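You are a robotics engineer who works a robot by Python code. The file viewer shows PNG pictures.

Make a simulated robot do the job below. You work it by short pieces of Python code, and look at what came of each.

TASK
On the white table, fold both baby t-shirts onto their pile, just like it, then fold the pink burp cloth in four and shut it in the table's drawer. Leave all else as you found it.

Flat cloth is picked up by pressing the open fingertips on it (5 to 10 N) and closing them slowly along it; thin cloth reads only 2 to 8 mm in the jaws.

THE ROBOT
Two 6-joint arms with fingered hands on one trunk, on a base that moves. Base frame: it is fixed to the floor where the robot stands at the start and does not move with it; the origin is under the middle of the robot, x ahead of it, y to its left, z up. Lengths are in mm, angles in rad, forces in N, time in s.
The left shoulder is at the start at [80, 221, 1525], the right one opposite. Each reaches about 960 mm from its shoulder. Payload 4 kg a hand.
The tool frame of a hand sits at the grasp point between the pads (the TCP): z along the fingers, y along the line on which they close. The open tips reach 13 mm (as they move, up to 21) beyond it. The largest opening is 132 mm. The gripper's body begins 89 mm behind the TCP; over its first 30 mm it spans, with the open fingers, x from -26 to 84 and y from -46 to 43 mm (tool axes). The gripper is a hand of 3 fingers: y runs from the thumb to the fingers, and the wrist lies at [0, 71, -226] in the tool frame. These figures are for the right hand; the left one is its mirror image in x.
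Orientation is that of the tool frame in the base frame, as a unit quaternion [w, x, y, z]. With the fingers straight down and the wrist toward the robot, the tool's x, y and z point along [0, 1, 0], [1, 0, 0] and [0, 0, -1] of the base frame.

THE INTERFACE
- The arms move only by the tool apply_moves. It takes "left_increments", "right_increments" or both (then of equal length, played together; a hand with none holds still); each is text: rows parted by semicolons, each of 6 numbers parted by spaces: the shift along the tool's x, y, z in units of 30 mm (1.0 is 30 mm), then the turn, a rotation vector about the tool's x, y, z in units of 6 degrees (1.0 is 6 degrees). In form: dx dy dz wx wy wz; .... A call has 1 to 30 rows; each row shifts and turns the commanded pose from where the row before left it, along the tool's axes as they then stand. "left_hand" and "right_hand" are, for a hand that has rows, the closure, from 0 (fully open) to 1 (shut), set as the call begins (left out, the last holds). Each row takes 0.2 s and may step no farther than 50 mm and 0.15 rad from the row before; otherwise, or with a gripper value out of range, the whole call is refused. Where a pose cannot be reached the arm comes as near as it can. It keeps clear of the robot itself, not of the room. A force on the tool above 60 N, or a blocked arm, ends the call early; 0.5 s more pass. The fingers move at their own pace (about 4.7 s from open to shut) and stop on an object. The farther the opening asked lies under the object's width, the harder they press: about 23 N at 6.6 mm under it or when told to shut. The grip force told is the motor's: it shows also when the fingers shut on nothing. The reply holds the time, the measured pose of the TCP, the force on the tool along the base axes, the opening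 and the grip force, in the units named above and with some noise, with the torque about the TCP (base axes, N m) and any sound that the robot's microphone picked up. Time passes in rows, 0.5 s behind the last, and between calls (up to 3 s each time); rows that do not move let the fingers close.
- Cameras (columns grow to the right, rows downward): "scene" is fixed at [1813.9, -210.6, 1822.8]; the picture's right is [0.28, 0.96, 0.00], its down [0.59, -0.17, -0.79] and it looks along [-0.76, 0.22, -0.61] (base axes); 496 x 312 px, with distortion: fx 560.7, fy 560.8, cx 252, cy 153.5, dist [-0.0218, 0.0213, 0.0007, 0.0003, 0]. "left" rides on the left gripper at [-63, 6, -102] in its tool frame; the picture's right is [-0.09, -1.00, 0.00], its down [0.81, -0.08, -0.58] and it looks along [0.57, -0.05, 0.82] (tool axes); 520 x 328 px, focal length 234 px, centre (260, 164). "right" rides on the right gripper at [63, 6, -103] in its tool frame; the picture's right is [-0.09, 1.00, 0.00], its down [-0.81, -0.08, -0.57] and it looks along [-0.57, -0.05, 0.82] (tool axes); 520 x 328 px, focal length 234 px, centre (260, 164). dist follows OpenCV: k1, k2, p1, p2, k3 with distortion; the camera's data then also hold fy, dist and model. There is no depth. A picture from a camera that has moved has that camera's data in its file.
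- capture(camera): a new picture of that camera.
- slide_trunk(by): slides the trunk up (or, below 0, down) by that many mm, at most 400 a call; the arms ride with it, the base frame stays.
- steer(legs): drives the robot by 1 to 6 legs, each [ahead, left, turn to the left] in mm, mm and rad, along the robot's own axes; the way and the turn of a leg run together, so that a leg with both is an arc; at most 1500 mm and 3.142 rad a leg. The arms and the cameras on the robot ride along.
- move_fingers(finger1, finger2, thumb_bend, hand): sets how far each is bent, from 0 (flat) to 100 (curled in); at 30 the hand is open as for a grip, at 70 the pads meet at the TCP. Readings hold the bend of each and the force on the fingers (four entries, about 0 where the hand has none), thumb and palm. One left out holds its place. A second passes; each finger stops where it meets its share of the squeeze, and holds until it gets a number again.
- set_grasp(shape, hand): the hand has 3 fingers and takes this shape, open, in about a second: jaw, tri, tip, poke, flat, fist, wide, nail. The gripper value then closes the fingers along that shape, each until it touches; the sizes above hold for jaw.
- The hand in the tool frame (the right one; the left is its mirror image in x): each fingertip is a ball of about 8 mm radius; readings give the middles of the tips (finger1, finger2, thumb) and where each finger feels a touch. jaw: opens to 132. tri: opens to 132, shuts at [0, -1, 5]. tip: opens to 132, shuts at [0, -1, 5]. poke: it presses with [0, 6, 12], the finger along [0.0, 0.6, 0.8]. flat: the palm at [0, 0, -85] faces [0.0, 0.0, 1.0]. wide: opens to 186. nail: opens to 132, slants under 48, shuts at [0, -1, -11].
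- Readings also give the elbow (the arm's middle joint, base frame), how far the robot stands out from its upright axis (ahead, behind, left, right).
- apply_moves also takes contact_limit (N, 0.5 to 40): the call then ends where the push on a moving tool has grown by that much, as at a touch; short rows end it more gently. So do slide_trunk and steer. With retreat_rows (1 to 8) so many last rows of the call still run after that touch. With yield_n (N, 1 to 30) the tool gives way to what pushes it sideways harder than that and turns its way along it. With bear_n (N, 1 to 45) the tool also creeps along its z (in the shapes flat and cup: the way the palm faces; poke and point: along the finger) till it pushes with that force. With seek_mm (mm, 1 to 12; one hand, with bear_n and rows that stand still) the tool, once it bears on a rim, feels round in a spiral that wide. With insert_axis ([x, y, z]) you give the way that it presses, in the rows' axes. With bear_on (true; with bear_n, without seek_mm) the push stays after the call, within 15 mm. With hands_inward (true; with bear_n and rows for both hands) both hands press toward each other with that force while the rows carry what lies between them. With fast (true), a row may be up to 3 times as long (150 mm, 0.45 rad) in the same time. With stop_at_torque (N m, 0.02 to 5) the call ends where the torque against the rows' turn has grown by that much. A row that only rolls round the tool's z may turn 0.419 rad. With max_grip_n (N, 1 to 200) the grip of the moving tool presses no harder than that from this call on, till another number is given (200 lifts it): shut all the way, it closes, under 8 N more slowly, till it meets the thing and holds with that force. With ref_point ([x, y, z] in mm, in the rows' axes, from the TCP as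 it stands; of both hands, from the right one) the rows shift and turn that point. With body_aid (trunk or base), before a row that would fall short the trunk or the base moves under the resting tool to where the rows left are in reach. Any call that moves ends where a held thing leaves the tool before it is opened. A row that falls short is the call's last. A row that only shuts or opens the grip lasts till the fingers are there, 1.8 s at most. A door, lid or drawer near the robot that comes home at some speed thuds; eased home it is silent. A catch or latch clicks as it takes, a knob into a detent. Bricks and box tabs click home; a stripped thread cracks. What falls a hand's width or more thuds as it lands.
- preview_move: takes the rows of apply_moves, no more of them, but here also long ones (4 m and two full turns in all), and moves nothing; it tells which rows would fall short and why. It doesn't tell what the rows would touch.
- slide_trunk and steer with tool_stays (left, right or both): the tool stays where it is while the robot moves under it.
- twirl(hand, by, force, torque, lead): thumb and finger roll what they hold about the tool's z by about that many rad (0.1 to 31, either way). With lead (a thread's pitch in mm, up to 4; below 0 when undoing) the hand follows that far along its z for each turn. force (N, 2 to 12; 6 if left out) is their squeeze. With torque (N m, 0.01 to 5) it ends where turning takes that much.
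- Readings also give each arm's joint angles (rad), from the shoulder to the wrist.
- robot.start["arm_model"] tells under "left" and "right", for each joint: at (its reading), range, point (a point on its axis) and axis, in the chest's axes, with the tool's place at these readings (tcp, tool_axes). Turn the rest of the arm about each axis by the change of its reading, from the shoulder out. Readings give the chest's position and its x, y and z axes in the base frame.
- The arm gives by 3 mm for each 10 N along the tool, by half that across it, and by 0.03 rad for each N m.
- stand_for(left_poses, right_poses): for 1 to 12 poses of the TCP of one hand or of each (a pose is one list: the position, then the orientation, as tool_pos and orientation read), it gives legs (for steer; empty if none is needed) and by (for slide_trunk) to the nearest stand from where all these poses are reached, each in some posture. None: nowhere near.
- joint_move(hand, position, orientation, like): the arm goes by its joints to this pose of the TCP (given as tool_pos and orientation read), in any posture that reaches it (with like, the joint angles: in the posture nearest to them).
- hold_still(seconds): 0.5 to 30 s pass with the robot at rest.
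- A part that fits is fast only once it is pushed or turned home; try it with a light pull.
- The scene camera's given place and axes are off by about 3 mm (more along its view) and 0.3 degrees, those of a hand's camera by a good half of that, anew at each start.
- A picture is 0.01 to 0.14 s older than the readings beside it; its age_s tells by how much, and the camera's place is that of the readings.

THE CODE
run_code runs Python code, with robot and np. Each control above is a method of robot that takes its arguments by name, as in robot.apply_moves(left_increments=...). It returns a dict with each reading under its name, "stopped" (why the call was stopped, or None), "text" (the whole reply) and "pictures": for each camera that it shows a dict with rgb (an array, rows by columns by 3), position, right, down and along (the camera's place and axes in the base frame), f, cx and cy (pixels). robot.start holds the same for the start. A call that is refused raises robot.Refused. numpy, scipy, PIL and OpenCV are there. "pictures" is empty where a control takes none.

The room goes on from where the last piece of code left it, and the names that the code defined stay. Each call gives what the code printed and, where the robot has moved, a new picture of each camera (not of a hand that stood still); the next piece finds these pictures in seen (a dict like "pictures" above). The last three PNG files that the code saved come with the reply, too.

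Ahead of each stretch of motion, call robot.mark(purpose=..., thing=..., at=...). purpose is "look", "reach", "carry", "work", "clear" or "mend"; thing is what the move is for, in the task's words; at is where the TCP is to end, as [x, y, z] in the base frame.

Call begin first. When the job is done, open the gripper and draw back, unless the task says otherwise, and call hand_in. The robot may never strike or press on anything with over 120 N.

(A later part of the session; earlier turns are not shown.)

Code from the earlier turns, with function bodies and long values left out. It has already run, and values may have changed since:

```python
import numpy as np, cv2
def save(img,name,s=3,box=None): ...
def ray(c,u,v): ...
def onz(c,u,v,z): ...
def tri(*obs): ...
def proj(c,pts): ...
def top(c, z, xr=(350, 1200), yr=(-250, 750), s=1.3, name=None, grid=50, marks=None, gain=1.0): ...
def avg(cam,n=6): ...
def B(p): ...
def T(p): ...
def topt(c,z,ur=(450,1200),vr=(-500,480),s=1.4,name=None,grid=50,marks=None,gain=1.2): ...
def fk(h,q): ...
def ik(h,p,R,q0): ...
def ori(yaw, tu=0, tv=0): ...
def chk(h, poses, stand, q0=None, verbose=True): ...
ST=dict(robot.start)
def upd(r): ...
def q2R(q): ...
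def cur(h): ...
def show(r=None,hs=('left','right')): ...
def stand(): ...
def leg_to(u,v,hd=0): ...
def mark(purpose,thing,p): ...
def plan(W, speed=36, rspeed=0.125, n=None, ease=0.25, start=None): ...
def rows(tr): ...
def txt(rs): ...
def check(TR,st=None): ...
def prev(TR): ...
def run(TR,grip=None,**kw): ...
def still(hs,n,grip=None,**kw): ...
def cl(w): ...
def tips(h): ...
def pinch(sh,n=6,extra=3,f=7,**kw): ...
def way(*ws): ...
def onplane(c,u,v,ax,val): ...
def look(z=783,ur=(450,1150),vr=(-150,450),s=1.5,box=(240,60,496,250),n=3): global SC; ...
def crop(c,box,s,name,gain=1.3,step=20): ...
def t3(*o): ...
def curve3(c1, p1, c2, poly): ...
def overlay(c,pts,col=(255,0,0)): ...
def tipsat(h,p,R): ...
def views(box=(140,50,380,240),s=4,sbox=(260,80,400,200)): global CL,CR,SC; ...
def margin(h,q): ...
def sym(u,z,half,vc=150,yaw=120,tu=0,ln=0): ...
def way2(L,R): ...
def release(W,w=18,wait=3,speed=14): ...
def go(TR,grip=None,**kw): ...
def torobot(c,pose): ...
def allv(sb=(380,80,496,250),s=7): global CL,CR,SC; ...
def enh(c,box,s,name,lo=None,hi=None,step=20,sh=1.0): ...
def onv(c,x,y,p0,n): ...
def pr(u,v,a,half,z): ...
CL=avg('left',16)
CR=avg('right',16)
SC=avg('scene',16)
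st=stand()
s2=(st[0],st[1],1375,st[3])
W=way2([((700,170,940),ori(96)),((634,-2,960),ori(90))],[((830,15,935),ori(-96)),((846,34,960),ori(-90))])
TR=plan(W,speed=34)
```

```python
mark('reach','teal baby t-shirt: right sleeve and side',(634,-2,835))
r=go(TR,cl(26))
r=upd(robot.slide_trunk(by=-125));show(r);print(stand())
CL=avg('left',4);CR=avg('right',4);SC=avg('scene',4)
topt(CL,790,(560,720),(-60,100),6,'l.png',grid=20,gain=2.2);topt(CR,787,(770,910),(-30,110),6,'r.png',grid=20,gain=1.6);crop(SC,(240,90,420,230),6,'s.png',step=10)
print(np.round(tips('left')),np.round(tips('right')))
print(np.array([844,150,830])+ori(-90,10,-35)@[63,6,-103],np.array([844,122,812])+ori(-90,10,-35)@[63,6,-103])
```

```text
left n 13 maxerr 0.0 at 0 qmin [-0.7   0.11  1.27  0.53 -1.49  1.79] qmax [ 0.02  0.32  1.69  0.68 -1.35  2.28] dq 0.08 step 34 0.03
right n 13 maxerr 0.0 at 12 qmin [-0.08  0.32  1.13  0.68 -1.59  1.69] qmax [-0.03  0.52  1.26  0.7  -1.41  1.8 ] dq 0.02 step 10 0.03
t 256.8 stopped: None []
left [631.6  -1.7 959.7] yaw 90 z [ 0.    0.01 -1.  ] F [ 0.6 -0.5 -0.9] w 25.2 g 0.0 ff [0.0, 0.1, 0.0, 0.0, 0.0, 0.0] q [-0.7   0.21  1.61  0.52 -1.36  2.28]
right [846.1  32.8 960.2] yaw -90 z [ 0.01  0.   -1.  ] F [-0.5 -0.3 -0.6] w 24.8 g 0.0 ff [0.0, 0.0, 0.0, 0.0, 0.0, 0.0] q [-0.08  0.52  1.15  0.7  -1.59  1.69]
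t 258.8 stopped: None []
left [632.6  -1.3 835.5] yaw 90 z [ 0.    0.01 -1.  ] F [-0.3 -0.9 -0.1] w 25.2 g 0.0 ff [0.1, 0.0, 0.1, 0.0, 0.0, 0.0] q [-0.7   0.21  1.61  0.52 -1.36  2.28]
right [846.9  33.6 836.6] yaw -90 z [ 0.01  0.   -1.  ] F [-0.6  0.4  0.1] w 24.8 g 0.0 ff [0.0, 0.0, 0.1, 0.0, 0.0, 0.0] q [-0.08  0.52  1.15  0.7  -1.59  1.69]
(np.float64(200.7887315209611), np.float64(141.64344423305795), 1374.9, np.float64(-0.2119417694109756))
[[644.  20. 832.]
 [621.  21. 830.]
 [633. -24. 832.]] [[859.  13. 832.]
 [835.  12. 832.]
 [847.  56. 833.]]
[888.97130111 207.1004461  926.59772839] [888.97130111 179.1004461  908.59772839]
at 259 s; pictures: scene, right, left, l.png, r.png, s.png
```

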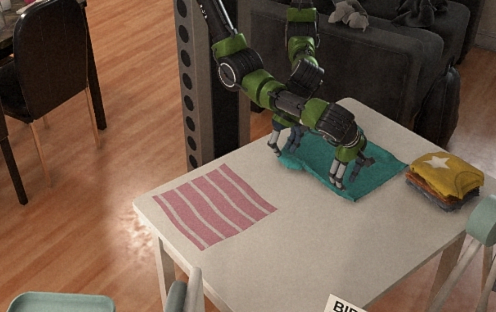

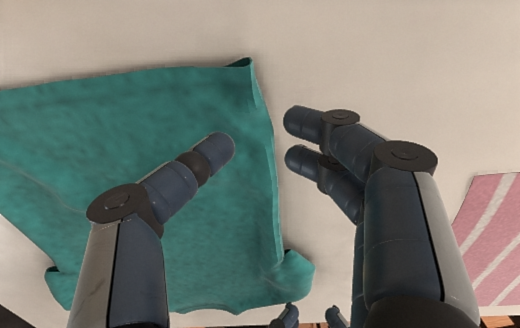

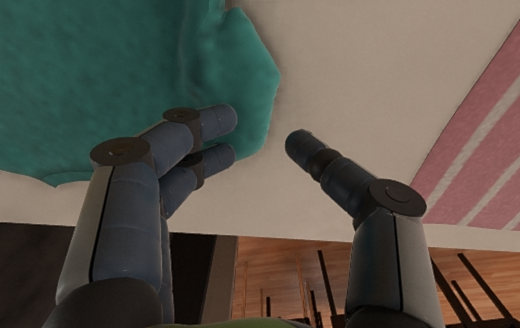

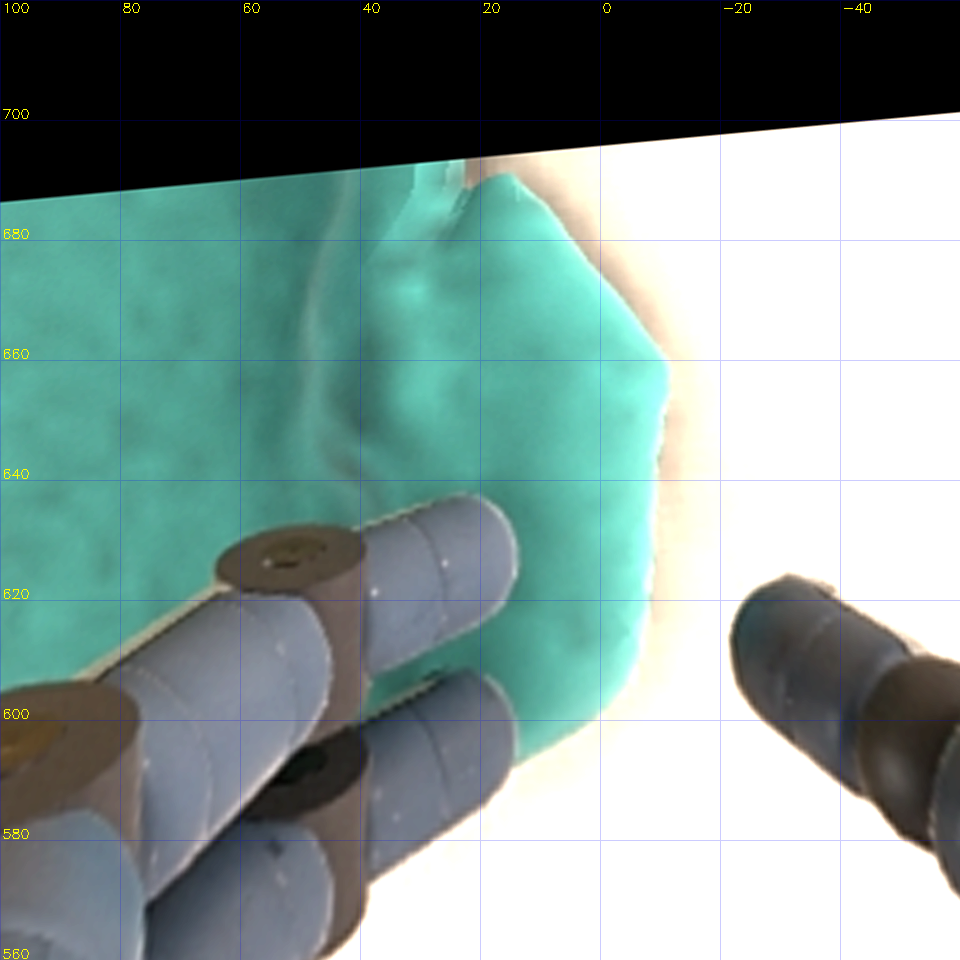

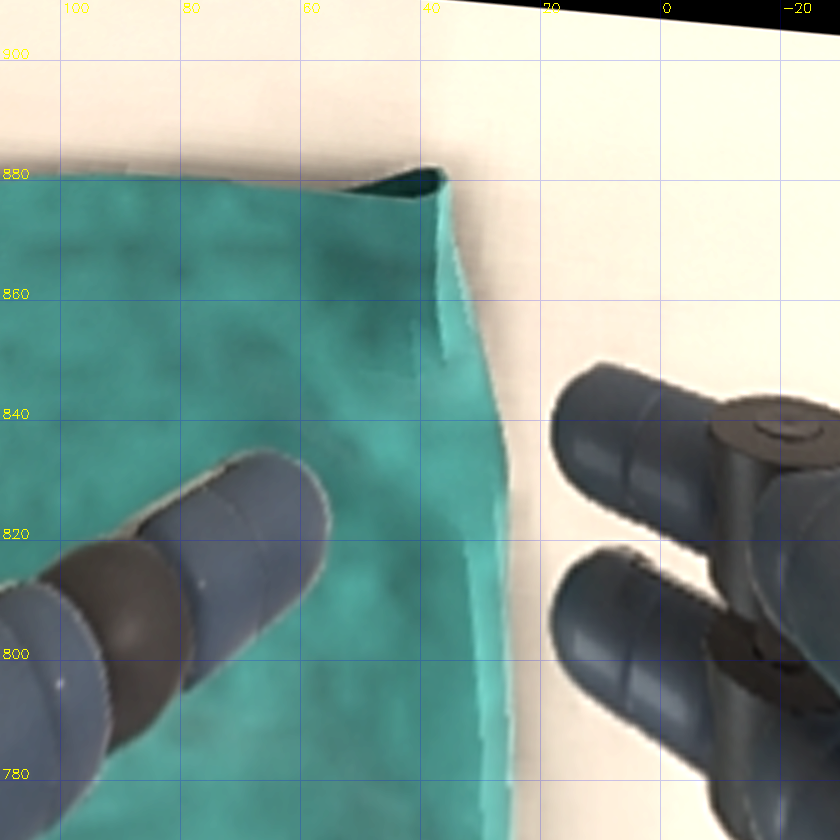

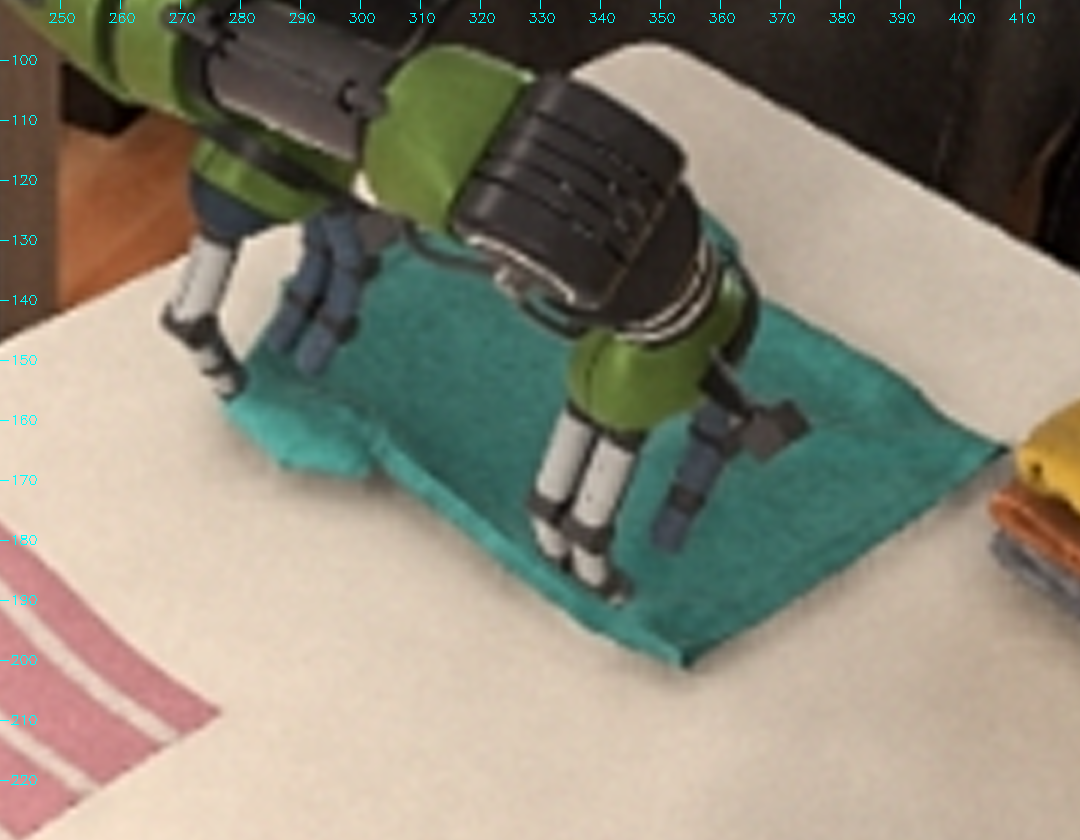

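```python
go(plan(way2([((630,-1,800),ori(90))],[((848,34,799),ori(-90))]),speed=16))
still(['left','right'],3,bear_n=7)
pinch({'left':(0,12,0),'right':(0,12,0)})
mark('work','teal baby t-shirt: fold the right side in',(625,124,816))
W=way2([((630,22,824),ori(90,0,-8)),((629,58,847),ori(90,0,-22)),((627,98,842),ori(90,0,-34)),((625,124,817),ori(90,0,-42))],
       [((848,52,812),ori(-90,2,-6)),((847,74,829),ori(-90,5,-18)),((846,98,827),ori(-90,8,-28)),((844,115,813),ori(-90,10,-35))])
go(plan(W,speed=16))
allv((240,90,420,230),6)
```

```text
left n 3 maxerr 0.0 at 0 qmin [-0.7   0.19  1.53  0.52 -1.35  2.23] qmax [-0.7   0.2   1.61  0.54 -1.26  2.28] dq 0.04 step 14 0.00
right n 3 maxerr 0.0 at 2 qmin [-0.08  0.52  1.    0.7  -1.59  1.61] qmax [-0.08  0.54  1.14  0.7  -1.5   1.68] dq 0.06 step 15 0.00
t 260.1 stopped: None []
left [629.5  -1.6 800.1] yaw 90 z [ 0. -0. -1.] F [ 0.3 -0.6  2.2] w 25.2 g 0.1 ff [0.0, 0.1, 0.0, 0.0, 0.0, 0.0] q [-0.7   0.19  1.53  0.55 -1.26  2.22]
right [846.9  33.9 797.7] yaw -90 z [-0.  0. -1.] F [-0.1 -0.2  0.1] w 24.8 g 0.2 ff [0.0, 0.0, 0.0, 0.0, 0.0, 0.0] q [-0.08  0.54  1.01  0.7  -1.5   1.61]
t 260.9 stopped: None []
left [629.   -1.2 798.5] yaw 90 z [ 0.01 -0.01 -1.  ] F [ 1.2 -0.2  4. ] w 25.2 g 0.1 ff [0.0, 0.0, 0.1, 0.1, 0.0, 0.0] q [-0.7   0.19  1.52  0.54 -1.26  2.22]
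right [847.1  34.9 795. ] yaw -90 z [ 0.    0.01 -1.  ] F [-0.3  0.9  7.6] w 25.5 g 0.1 ff [0.0, 0.0, 0.1, 0.0, 0.0, 0.0] q [-0.08  0.54  0.99  0.7  -1.49  1.6 ]
t 263.0 stopped: None []
left [629.4  10.1 798. ] yaw 90 z [ 0.   -0.01 -1.  ] F [ 0.9 -1.9  5.8] w 0.0 g 23.2 ff [0.0, 0.0, 0.0, 0.1, 0.0, 0.0] q [-0.68  0.17  1.55  0.55 -1.27  2.2 ]
right [847.1  45.4 794.5] yaw -90 z [ 0.  0. -1.] F [-0.2 -0.5  6.4] w 0.0 g 22.8 ff [0.0, 4.1, 0.0, 0.1, 0.1, 0.1] q [-0.1   0.55  0.98  0.7  -1.48  1.62]
left n 12 maxerr 0.0 at 8 qmin [-0.68 -0.1   1.55  0.56 -1.46  1.52] qmax [-0.1   0.16  1.78  1.44 -1.27  2.21] dq 0.11 step 16 0.09
right n 12 maxerr 0.0 at 10 qmin [-0.48  0.51  0.92  0.01 -1.49  1.62] qmax [-0.1   0.6   1.14  0.7  -1.34  1.98] dq 0.08 step 11 0.08
t 266.4 stopped: None []
left [625.4 125.3 815. ] yaw 90 z [-0.   -0.67 -0.75] F [ 0.  -0.2  2. ] w 0.0 g 23.0 ff [0.0, 0.0, 0.1, 0.0, 0.0, 0.0] q [-0.1  -0.09  1.59  1.43 -1.47  1.52]
right [844.  116.5 810.9] yaw -94 z [ 0.16 -0.57 -0.81] F [ 0.7  2.1 -1. ] w 0.0 g 23.6 ff [0.0, 0.0, 0.0, 0.1, 0.1, 0.0] q [-0.47  0.6   0.92  0.01 -1.34  1.99]
at 268 s; pictures: scene, right, left, l.png, r.png, s.png
```

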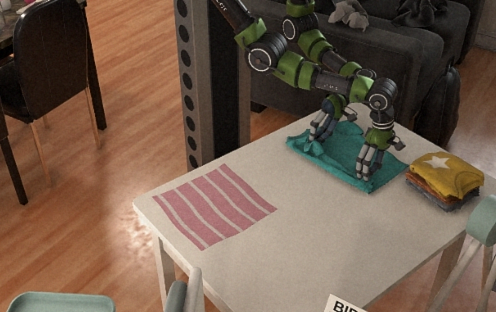

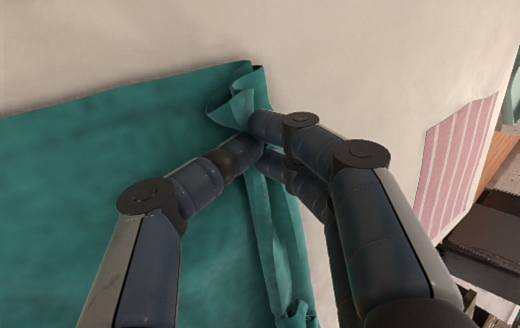

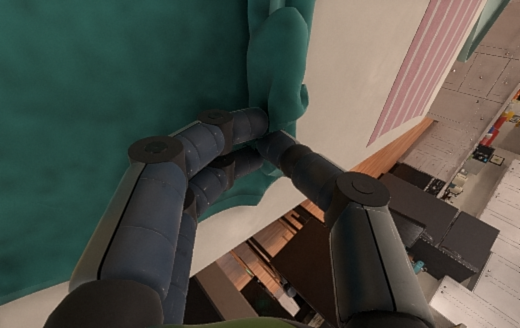

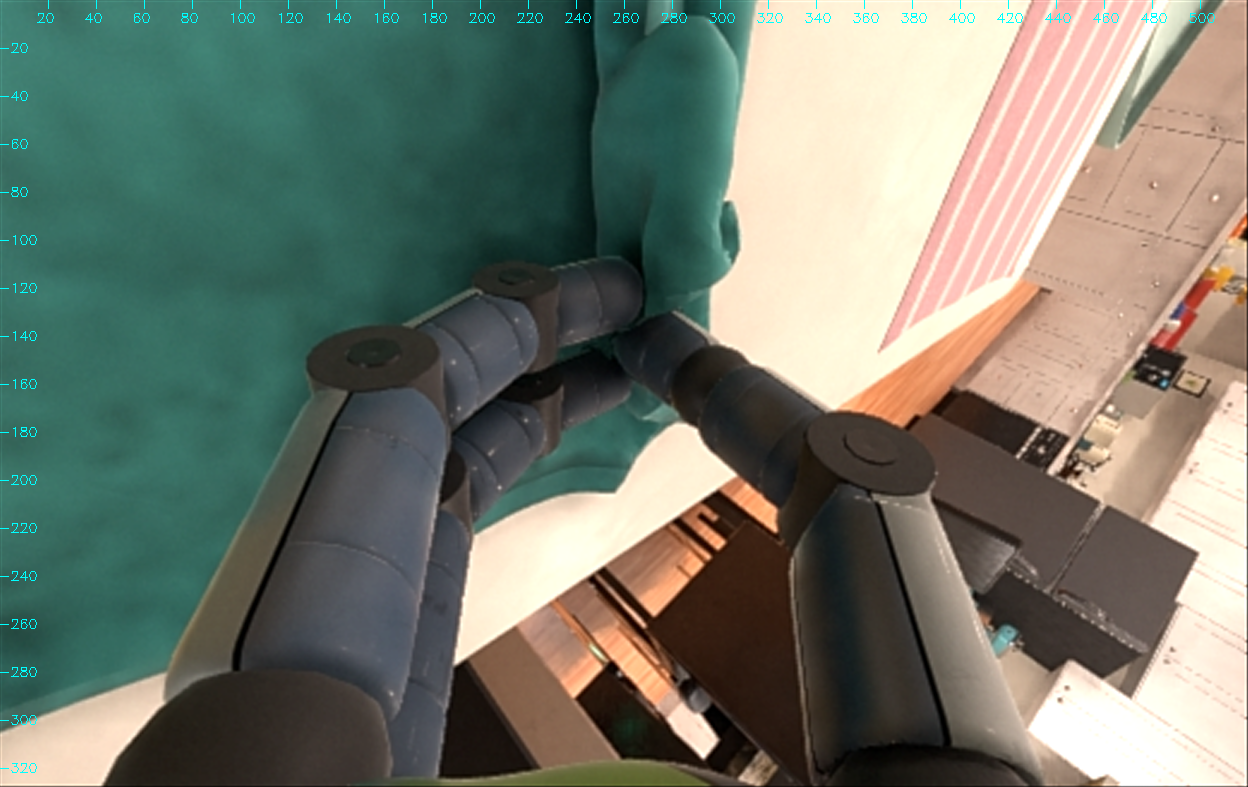

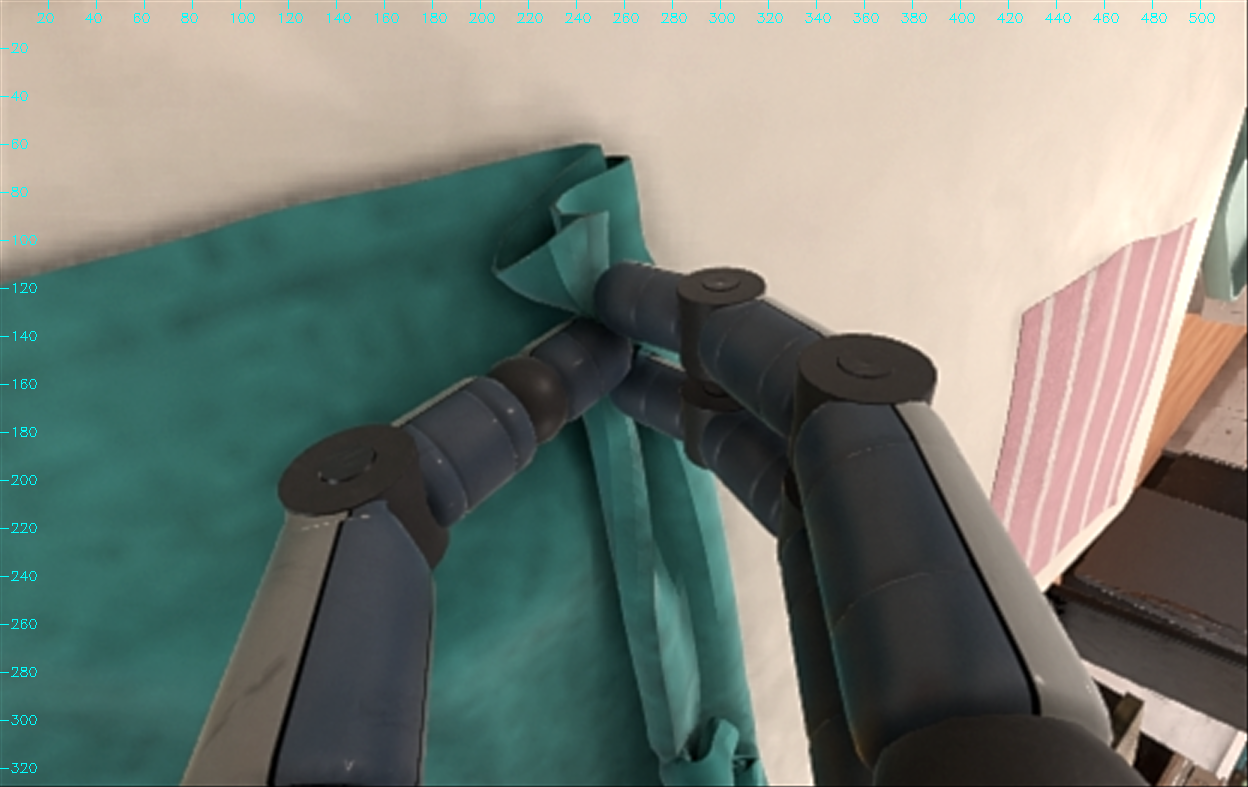

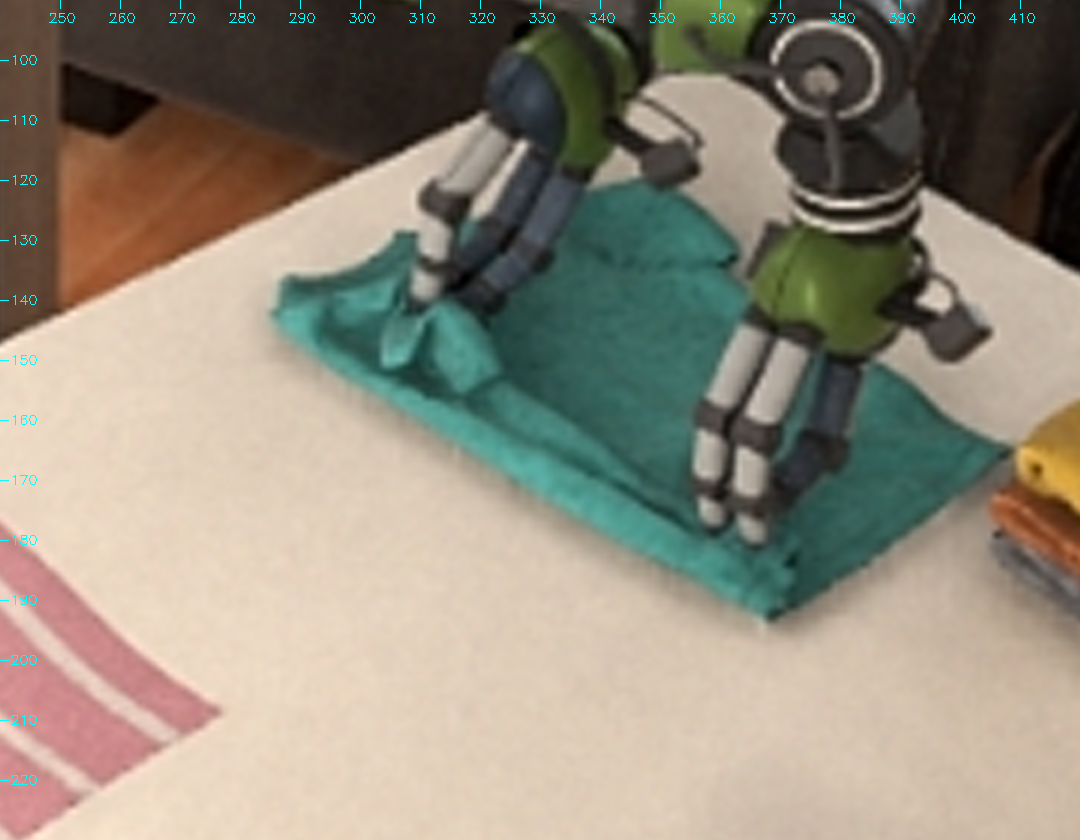

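```python
print([T(onz(SC,x,y,788)).round() for x,y in ((285.5,142.5),(298,152),(330,172),(368,193))])
print('corner',t3((CR,256,65),(SC,368,192.5)),'tuck',t3((CL,305,90),(SC,306,151)),'neck',T(onz(SC,287,136.5,785)).round(),T(onz(SC,306,128.5,785)).round(),'hemL',T(onz(SC,408,164.5,784)).round())
topt(SC,788,(500,920),(0,360),2.8,'top.png',grid=20,gain=1.6)
```

```text
[array([565.,  64., 788.]), array([625.,  62., 788.]), array([754.,  70., 788.]), array([885.,  88., 788.])]
corner (array([881.,  94., 784.]), [0.9, 0.9]) tuck (array([645.,  75., 799.]), [1.0, 1.0]) neck [541.  92. 785.] [546. 169. 785.] hemL [870. 280. 784.]
at 268 s; pictures: top.png
```

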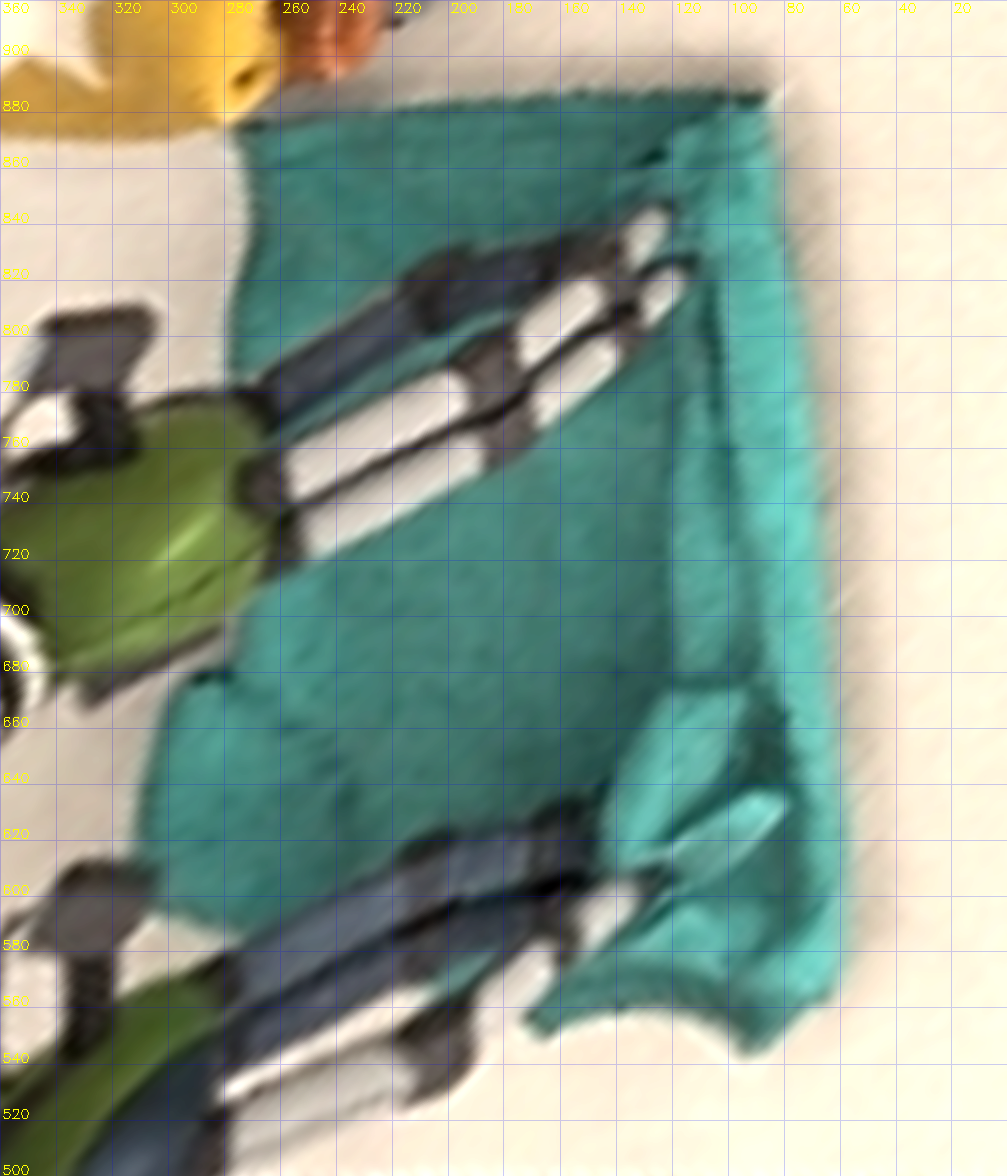

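```python
mark('clear','teal baby t-shirt',(625,165,828))
W=way2([((624,150,818),ori(90,0,-42)),((626,185,850),ori(90,0,-36))],[((843,138,815),ori(-90,10,-35)),((838,160,845),ori(-90,10,-30))])
release(W,w=22,wait=3,speed=14)
W=way2([((670,275,880),ori(90,0,-22)),((770,320,885),ori(90,0,-8)),((828,295,870),ori(90)),((838,280,838),ori(90))],
       [((780,135,885),ori(-90,4,-12)),((660,150,885),ori(-90)),((628,245,868),ori(-90)),((632,296,838),ori(-90))])
TR=plan(W,speed=34);check(TR);prev(TR)
allv((240,90,420,230),6);topt(SC,790,(500,920),(0,360),2.8,'top.png',grid=20,gain=1.6)
```

```text
left n 10 maxerr 0.0 at 0 qmin [-0.09 -0.11  1.59  1.33 -1.63  1.51] qmax [ 0.04 -0.09  1.77  1.43 -1.47  1.65] dq 0.04 step 13 0.03
right n 10 maxerr 0.0 at 4 qmin [-0.52  0.6   0.87  0.   -1.4   1.99] qmax [-0.48  0.64  1.01  0.08 -1.32  2.02] dq 0.05 step 10 0.02
t 271.1 stopped: None []
left [626.8 184.5 849.5] yaw 90 z [ 0.   -0.59 -0.81] F [ 0.7 -0.8  1. ] w 23.4 g 0.1 ff [0.0, 0.0, 0.0, 0.1, 0.1, 0.0] q [ 0.04 -0.1   1.76  1.33 -1.62  1.65]
right [838.1 159.9 844.9] yaw -93 z [ 0.16 -0.5  -0.85] F [ 0.8  2.3 -1.3] w 22.0 g 0.0 ff [0.0, 0.0, 0.0, 0.1, 0.0, 0.1] q [-0.52  0.62  1.01  0.07 -1.41  2.02]
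left n 15 maxerr 0.0 at 7 qmin [-0.02 -0.11  1.2   0.7  -1.88  1.64] qmax [ 0.17  0.48  1.83  1.33 -1.63  1.76] dq 0.08 step 32 0.07
right n 15 maxerr 0.0 at 11 qmin [-0.73  0.1   1.    0.07 -1.67  2.  ] qmax [-0.38  0.62  1.88  0.63 -1.34  2.3 ] dq 0.13 step 38 0.10
every row is in reach
left fingertips at the last pose, as now bent (base frame): [[671.0, 601.0, 833.0], [649.0, 592.0, 833.0], [675.0, 561.0, 834.0]]
right fingertips at the last pose, as now bent (base frame): [[489.0, 500.0, 833.0], [467.0, 492.0, 833.0], [463.0, 534.0, 834.0]]
at 271 s; pictures: scene, right, left, r.png, s.png, top.png
```

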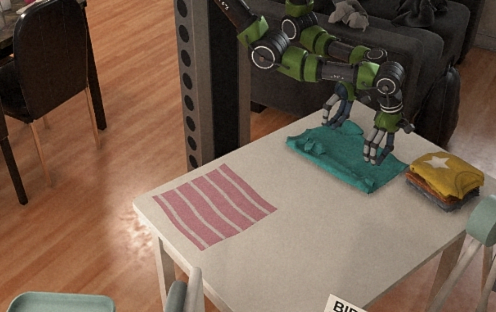

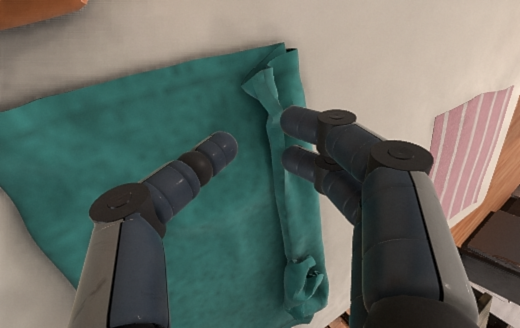

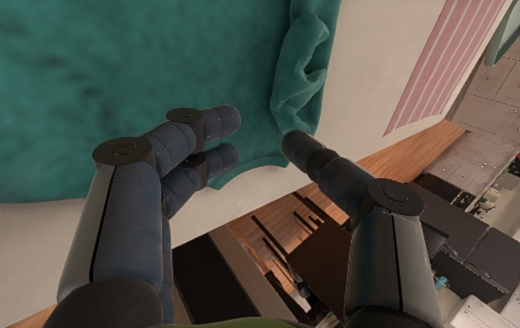

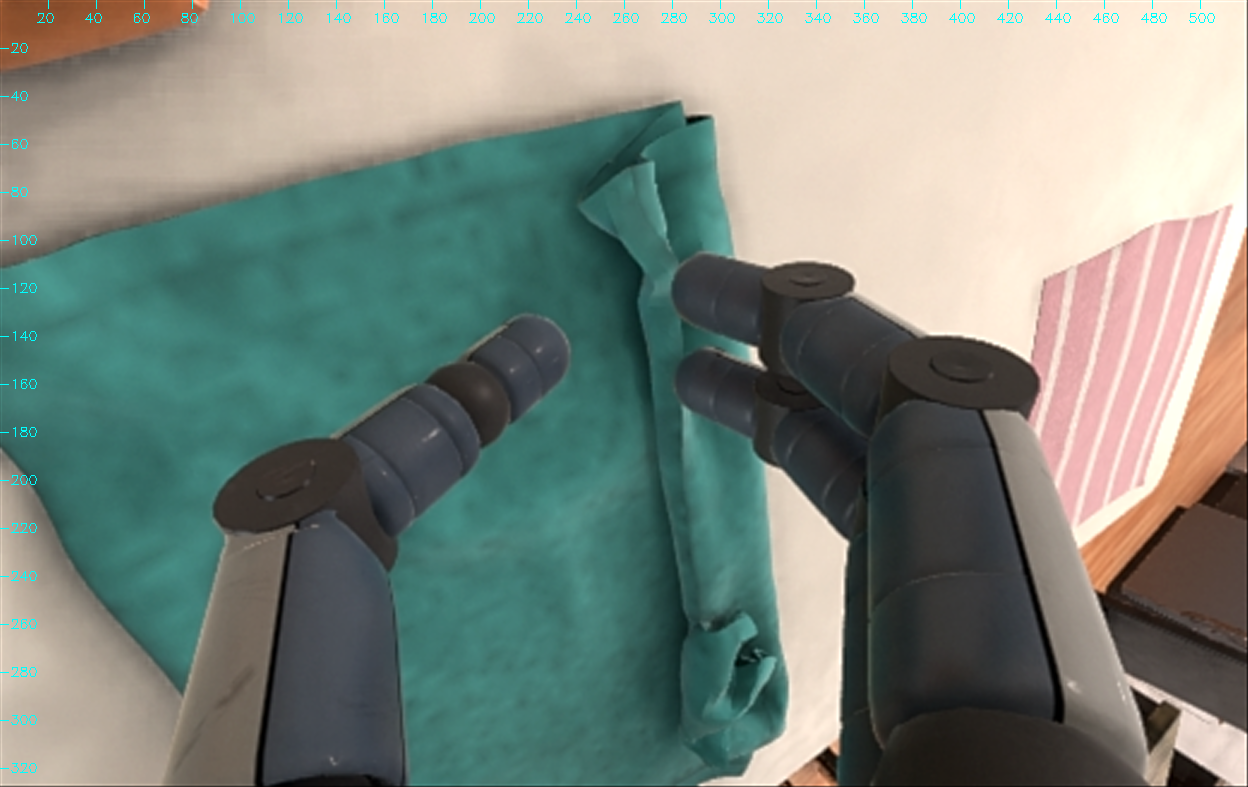

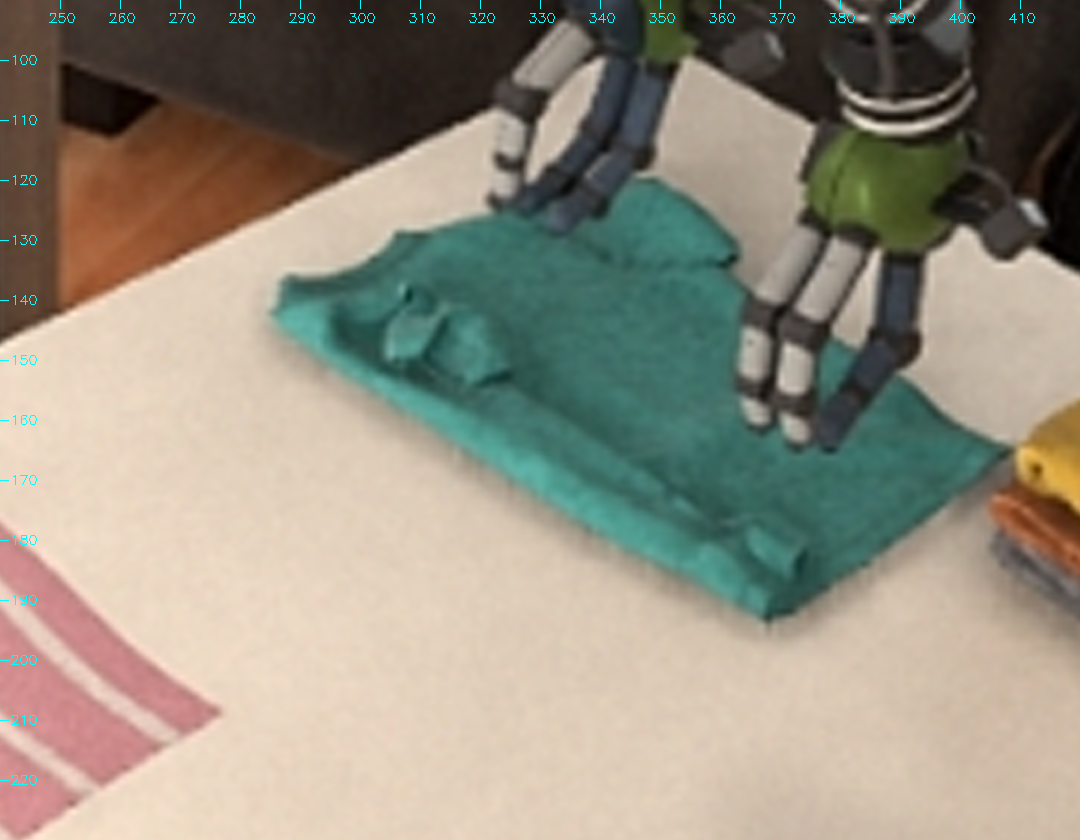

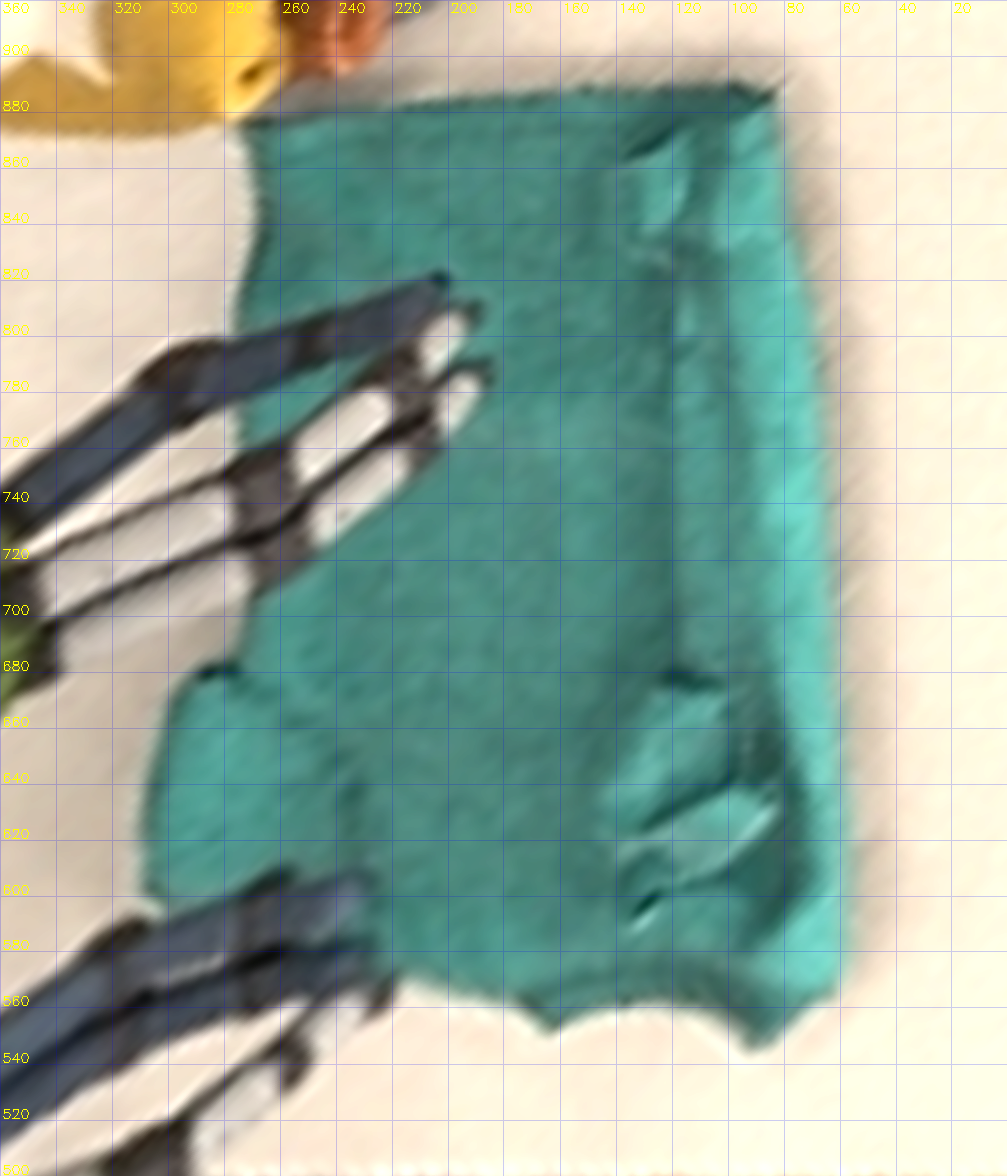

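```python
CL=avg('left',12);CR=avg('right',12);SC=avg('scene',12)
crop(CL,(250,0,360,150),8,'l.png',3.0,step=10);crop(CR,(265,235,345,328),11,'r.png',2.0,step=10);crop(SC,(280,125,335,165),18,'s.png',1.8,step=5)
```

```text
at 271 s; pictures: l.png, r.png, s.png
```

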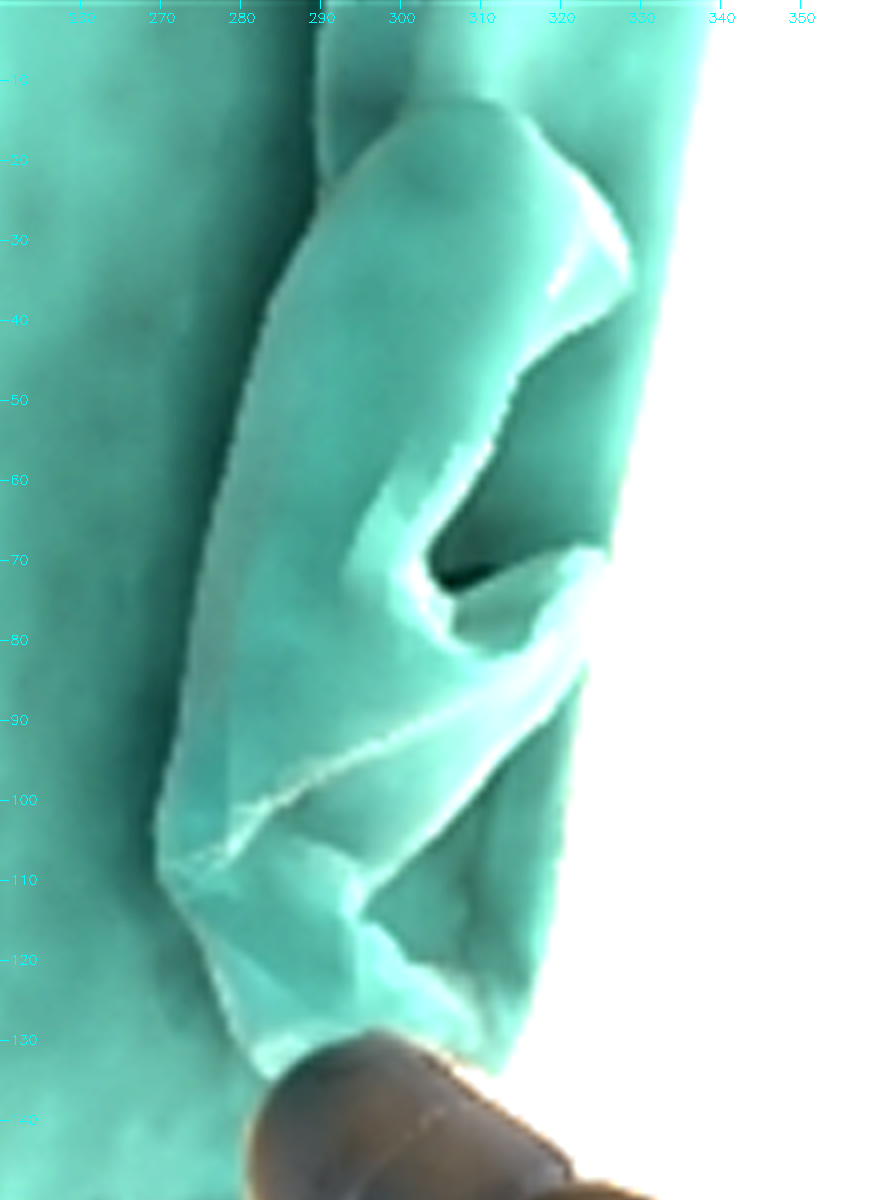

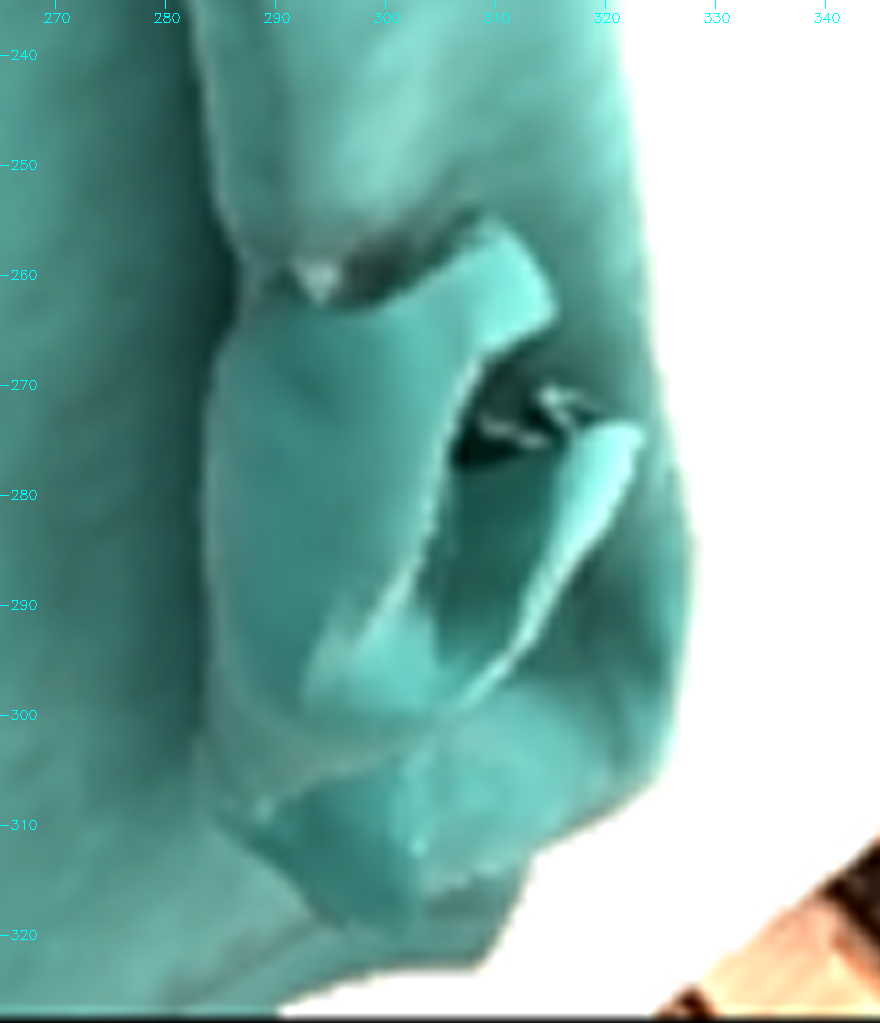

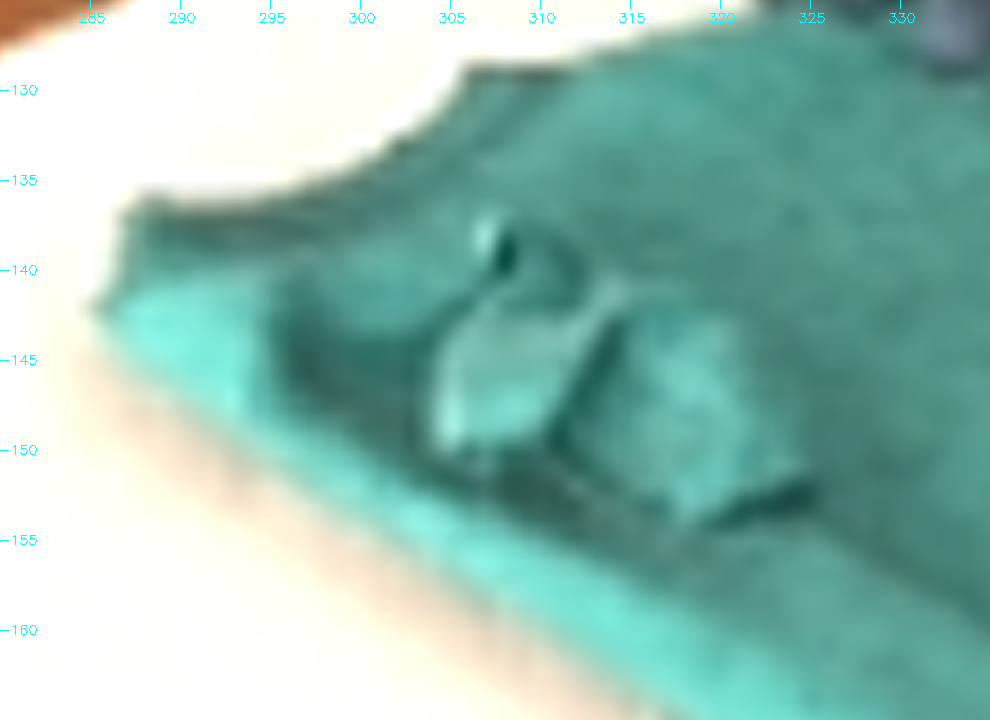

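```python
print('upper corner',t3((CL,324,69),(CR,323,274),(SC,305,150)))
print('lower corner',t3((CL,329,36),(CR,315,263),(SC,318.5,154)))
print('notch',t3((CL,303,71),(CR,298,294),(SC,314,142)))
print('ridge',t3((CL,294,111),(CR,303,303),(SC,307,138)),t3((CL,270,108),(CR,285,309)))
print('horn mid',t3((CL,309,82),(CR,304,300)),t3((CL,307,75),(CR,306,277),(SC,311,149)))
print('shoulder edge',t3((CL,283,134),(CR,302,319)))
print('hem corner',t3((CR,241,85),(SC,374,182)),t3((CR,272,67),(SC,371,186)))
```

```text
upper corner (array([643.,  78., 798.]), [4.9, 2.9, 3.2])
lower corner (array([676.,  94., 802.]), [3.4, 2.9, 6.0])
notch (array([644., 116., 807.]), [6.0, 4.1, 7.0])
ridge (array([614., 112., 803.]), [3.6, 4.0, 7.4]) (array([621., 134., 797.]), [0.4, 0.4])
horn mid (array([646., 119., 815.]), [1.1, 1.1]) (array([643.,  98., 794.]), [1.3, 1.2, 0.2])
shoulder edge (array([597., 118., 802.]), [2.1, 2.1])
hem corner (array([863., 138., 786.]), [0.6, 0.6]) (array([872., 114., 791.]), [0.0, 0.0])
at 271 s; pictures: none, as the robot has not moved
```

```python
mark('mend','teal baby t-shirt: turned-back right cuff',(636,96,832))
W=way2([((670,275,880),ori(90,0,-22)),((770,315,880),ori(90,0,-8)),((826,292,868),ori(90))],
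       [((790,135,872),ori(-108,5,-16)),((700,105,868),ori(-132,0,-3)),((637,96,834),ori(-148))])
go(plan(W,speed=32),{'left':cl(26),'right':cl(32)})
CR=avg('right',8);SC=avg('scene',8)
crop(CR,(160,50,380,230),5.5,'r.png',2.0,step=20);crop(SC,(270,105,345,170),14,'s.png',1.8,step=5);topt(CR,803,(570,700),(40,170),7,'top.png',grid=10,gain=2.0,marks=None)
print(np.round(tips('right')))
```

```text
left n 12 maxerr 0.0 at 8 qmin [ 0.01 -0.11  1.34  0.71 -1.87  1.64] qmax [ 0.17  0.45  1.83  1.33 -1.63  1.76] dq 0.08 step 29 0.07
right n 12 maxerr 2.6 at 12 qmin [-0.52 -0.14  1.    0.07 -1.46  2.03] qmax [-0.38  0.62  2.    0.26 -1.17  3.  ] dq 0.13 step 26 0.12
NOT MOVED every row is in reach
left fingertips at the last pose, as now bent (base frame): [[655.0, 608.0, 863.0], [633.0, 598.0, 863.0], [659.0, 567.0, 864.0]]
right fingertips at the last pose, as now bent (base frame): [[551.0, 308.0, 828.0], [532.0, 323.0, 828.0], [565.0, 349.0, 829.0]]
[[850. 141. 853.]
 [827. 140. 848.]
 [839. 175. 831.]]
at 271 s; pictures: scene, r.png, s.png, top.png
```

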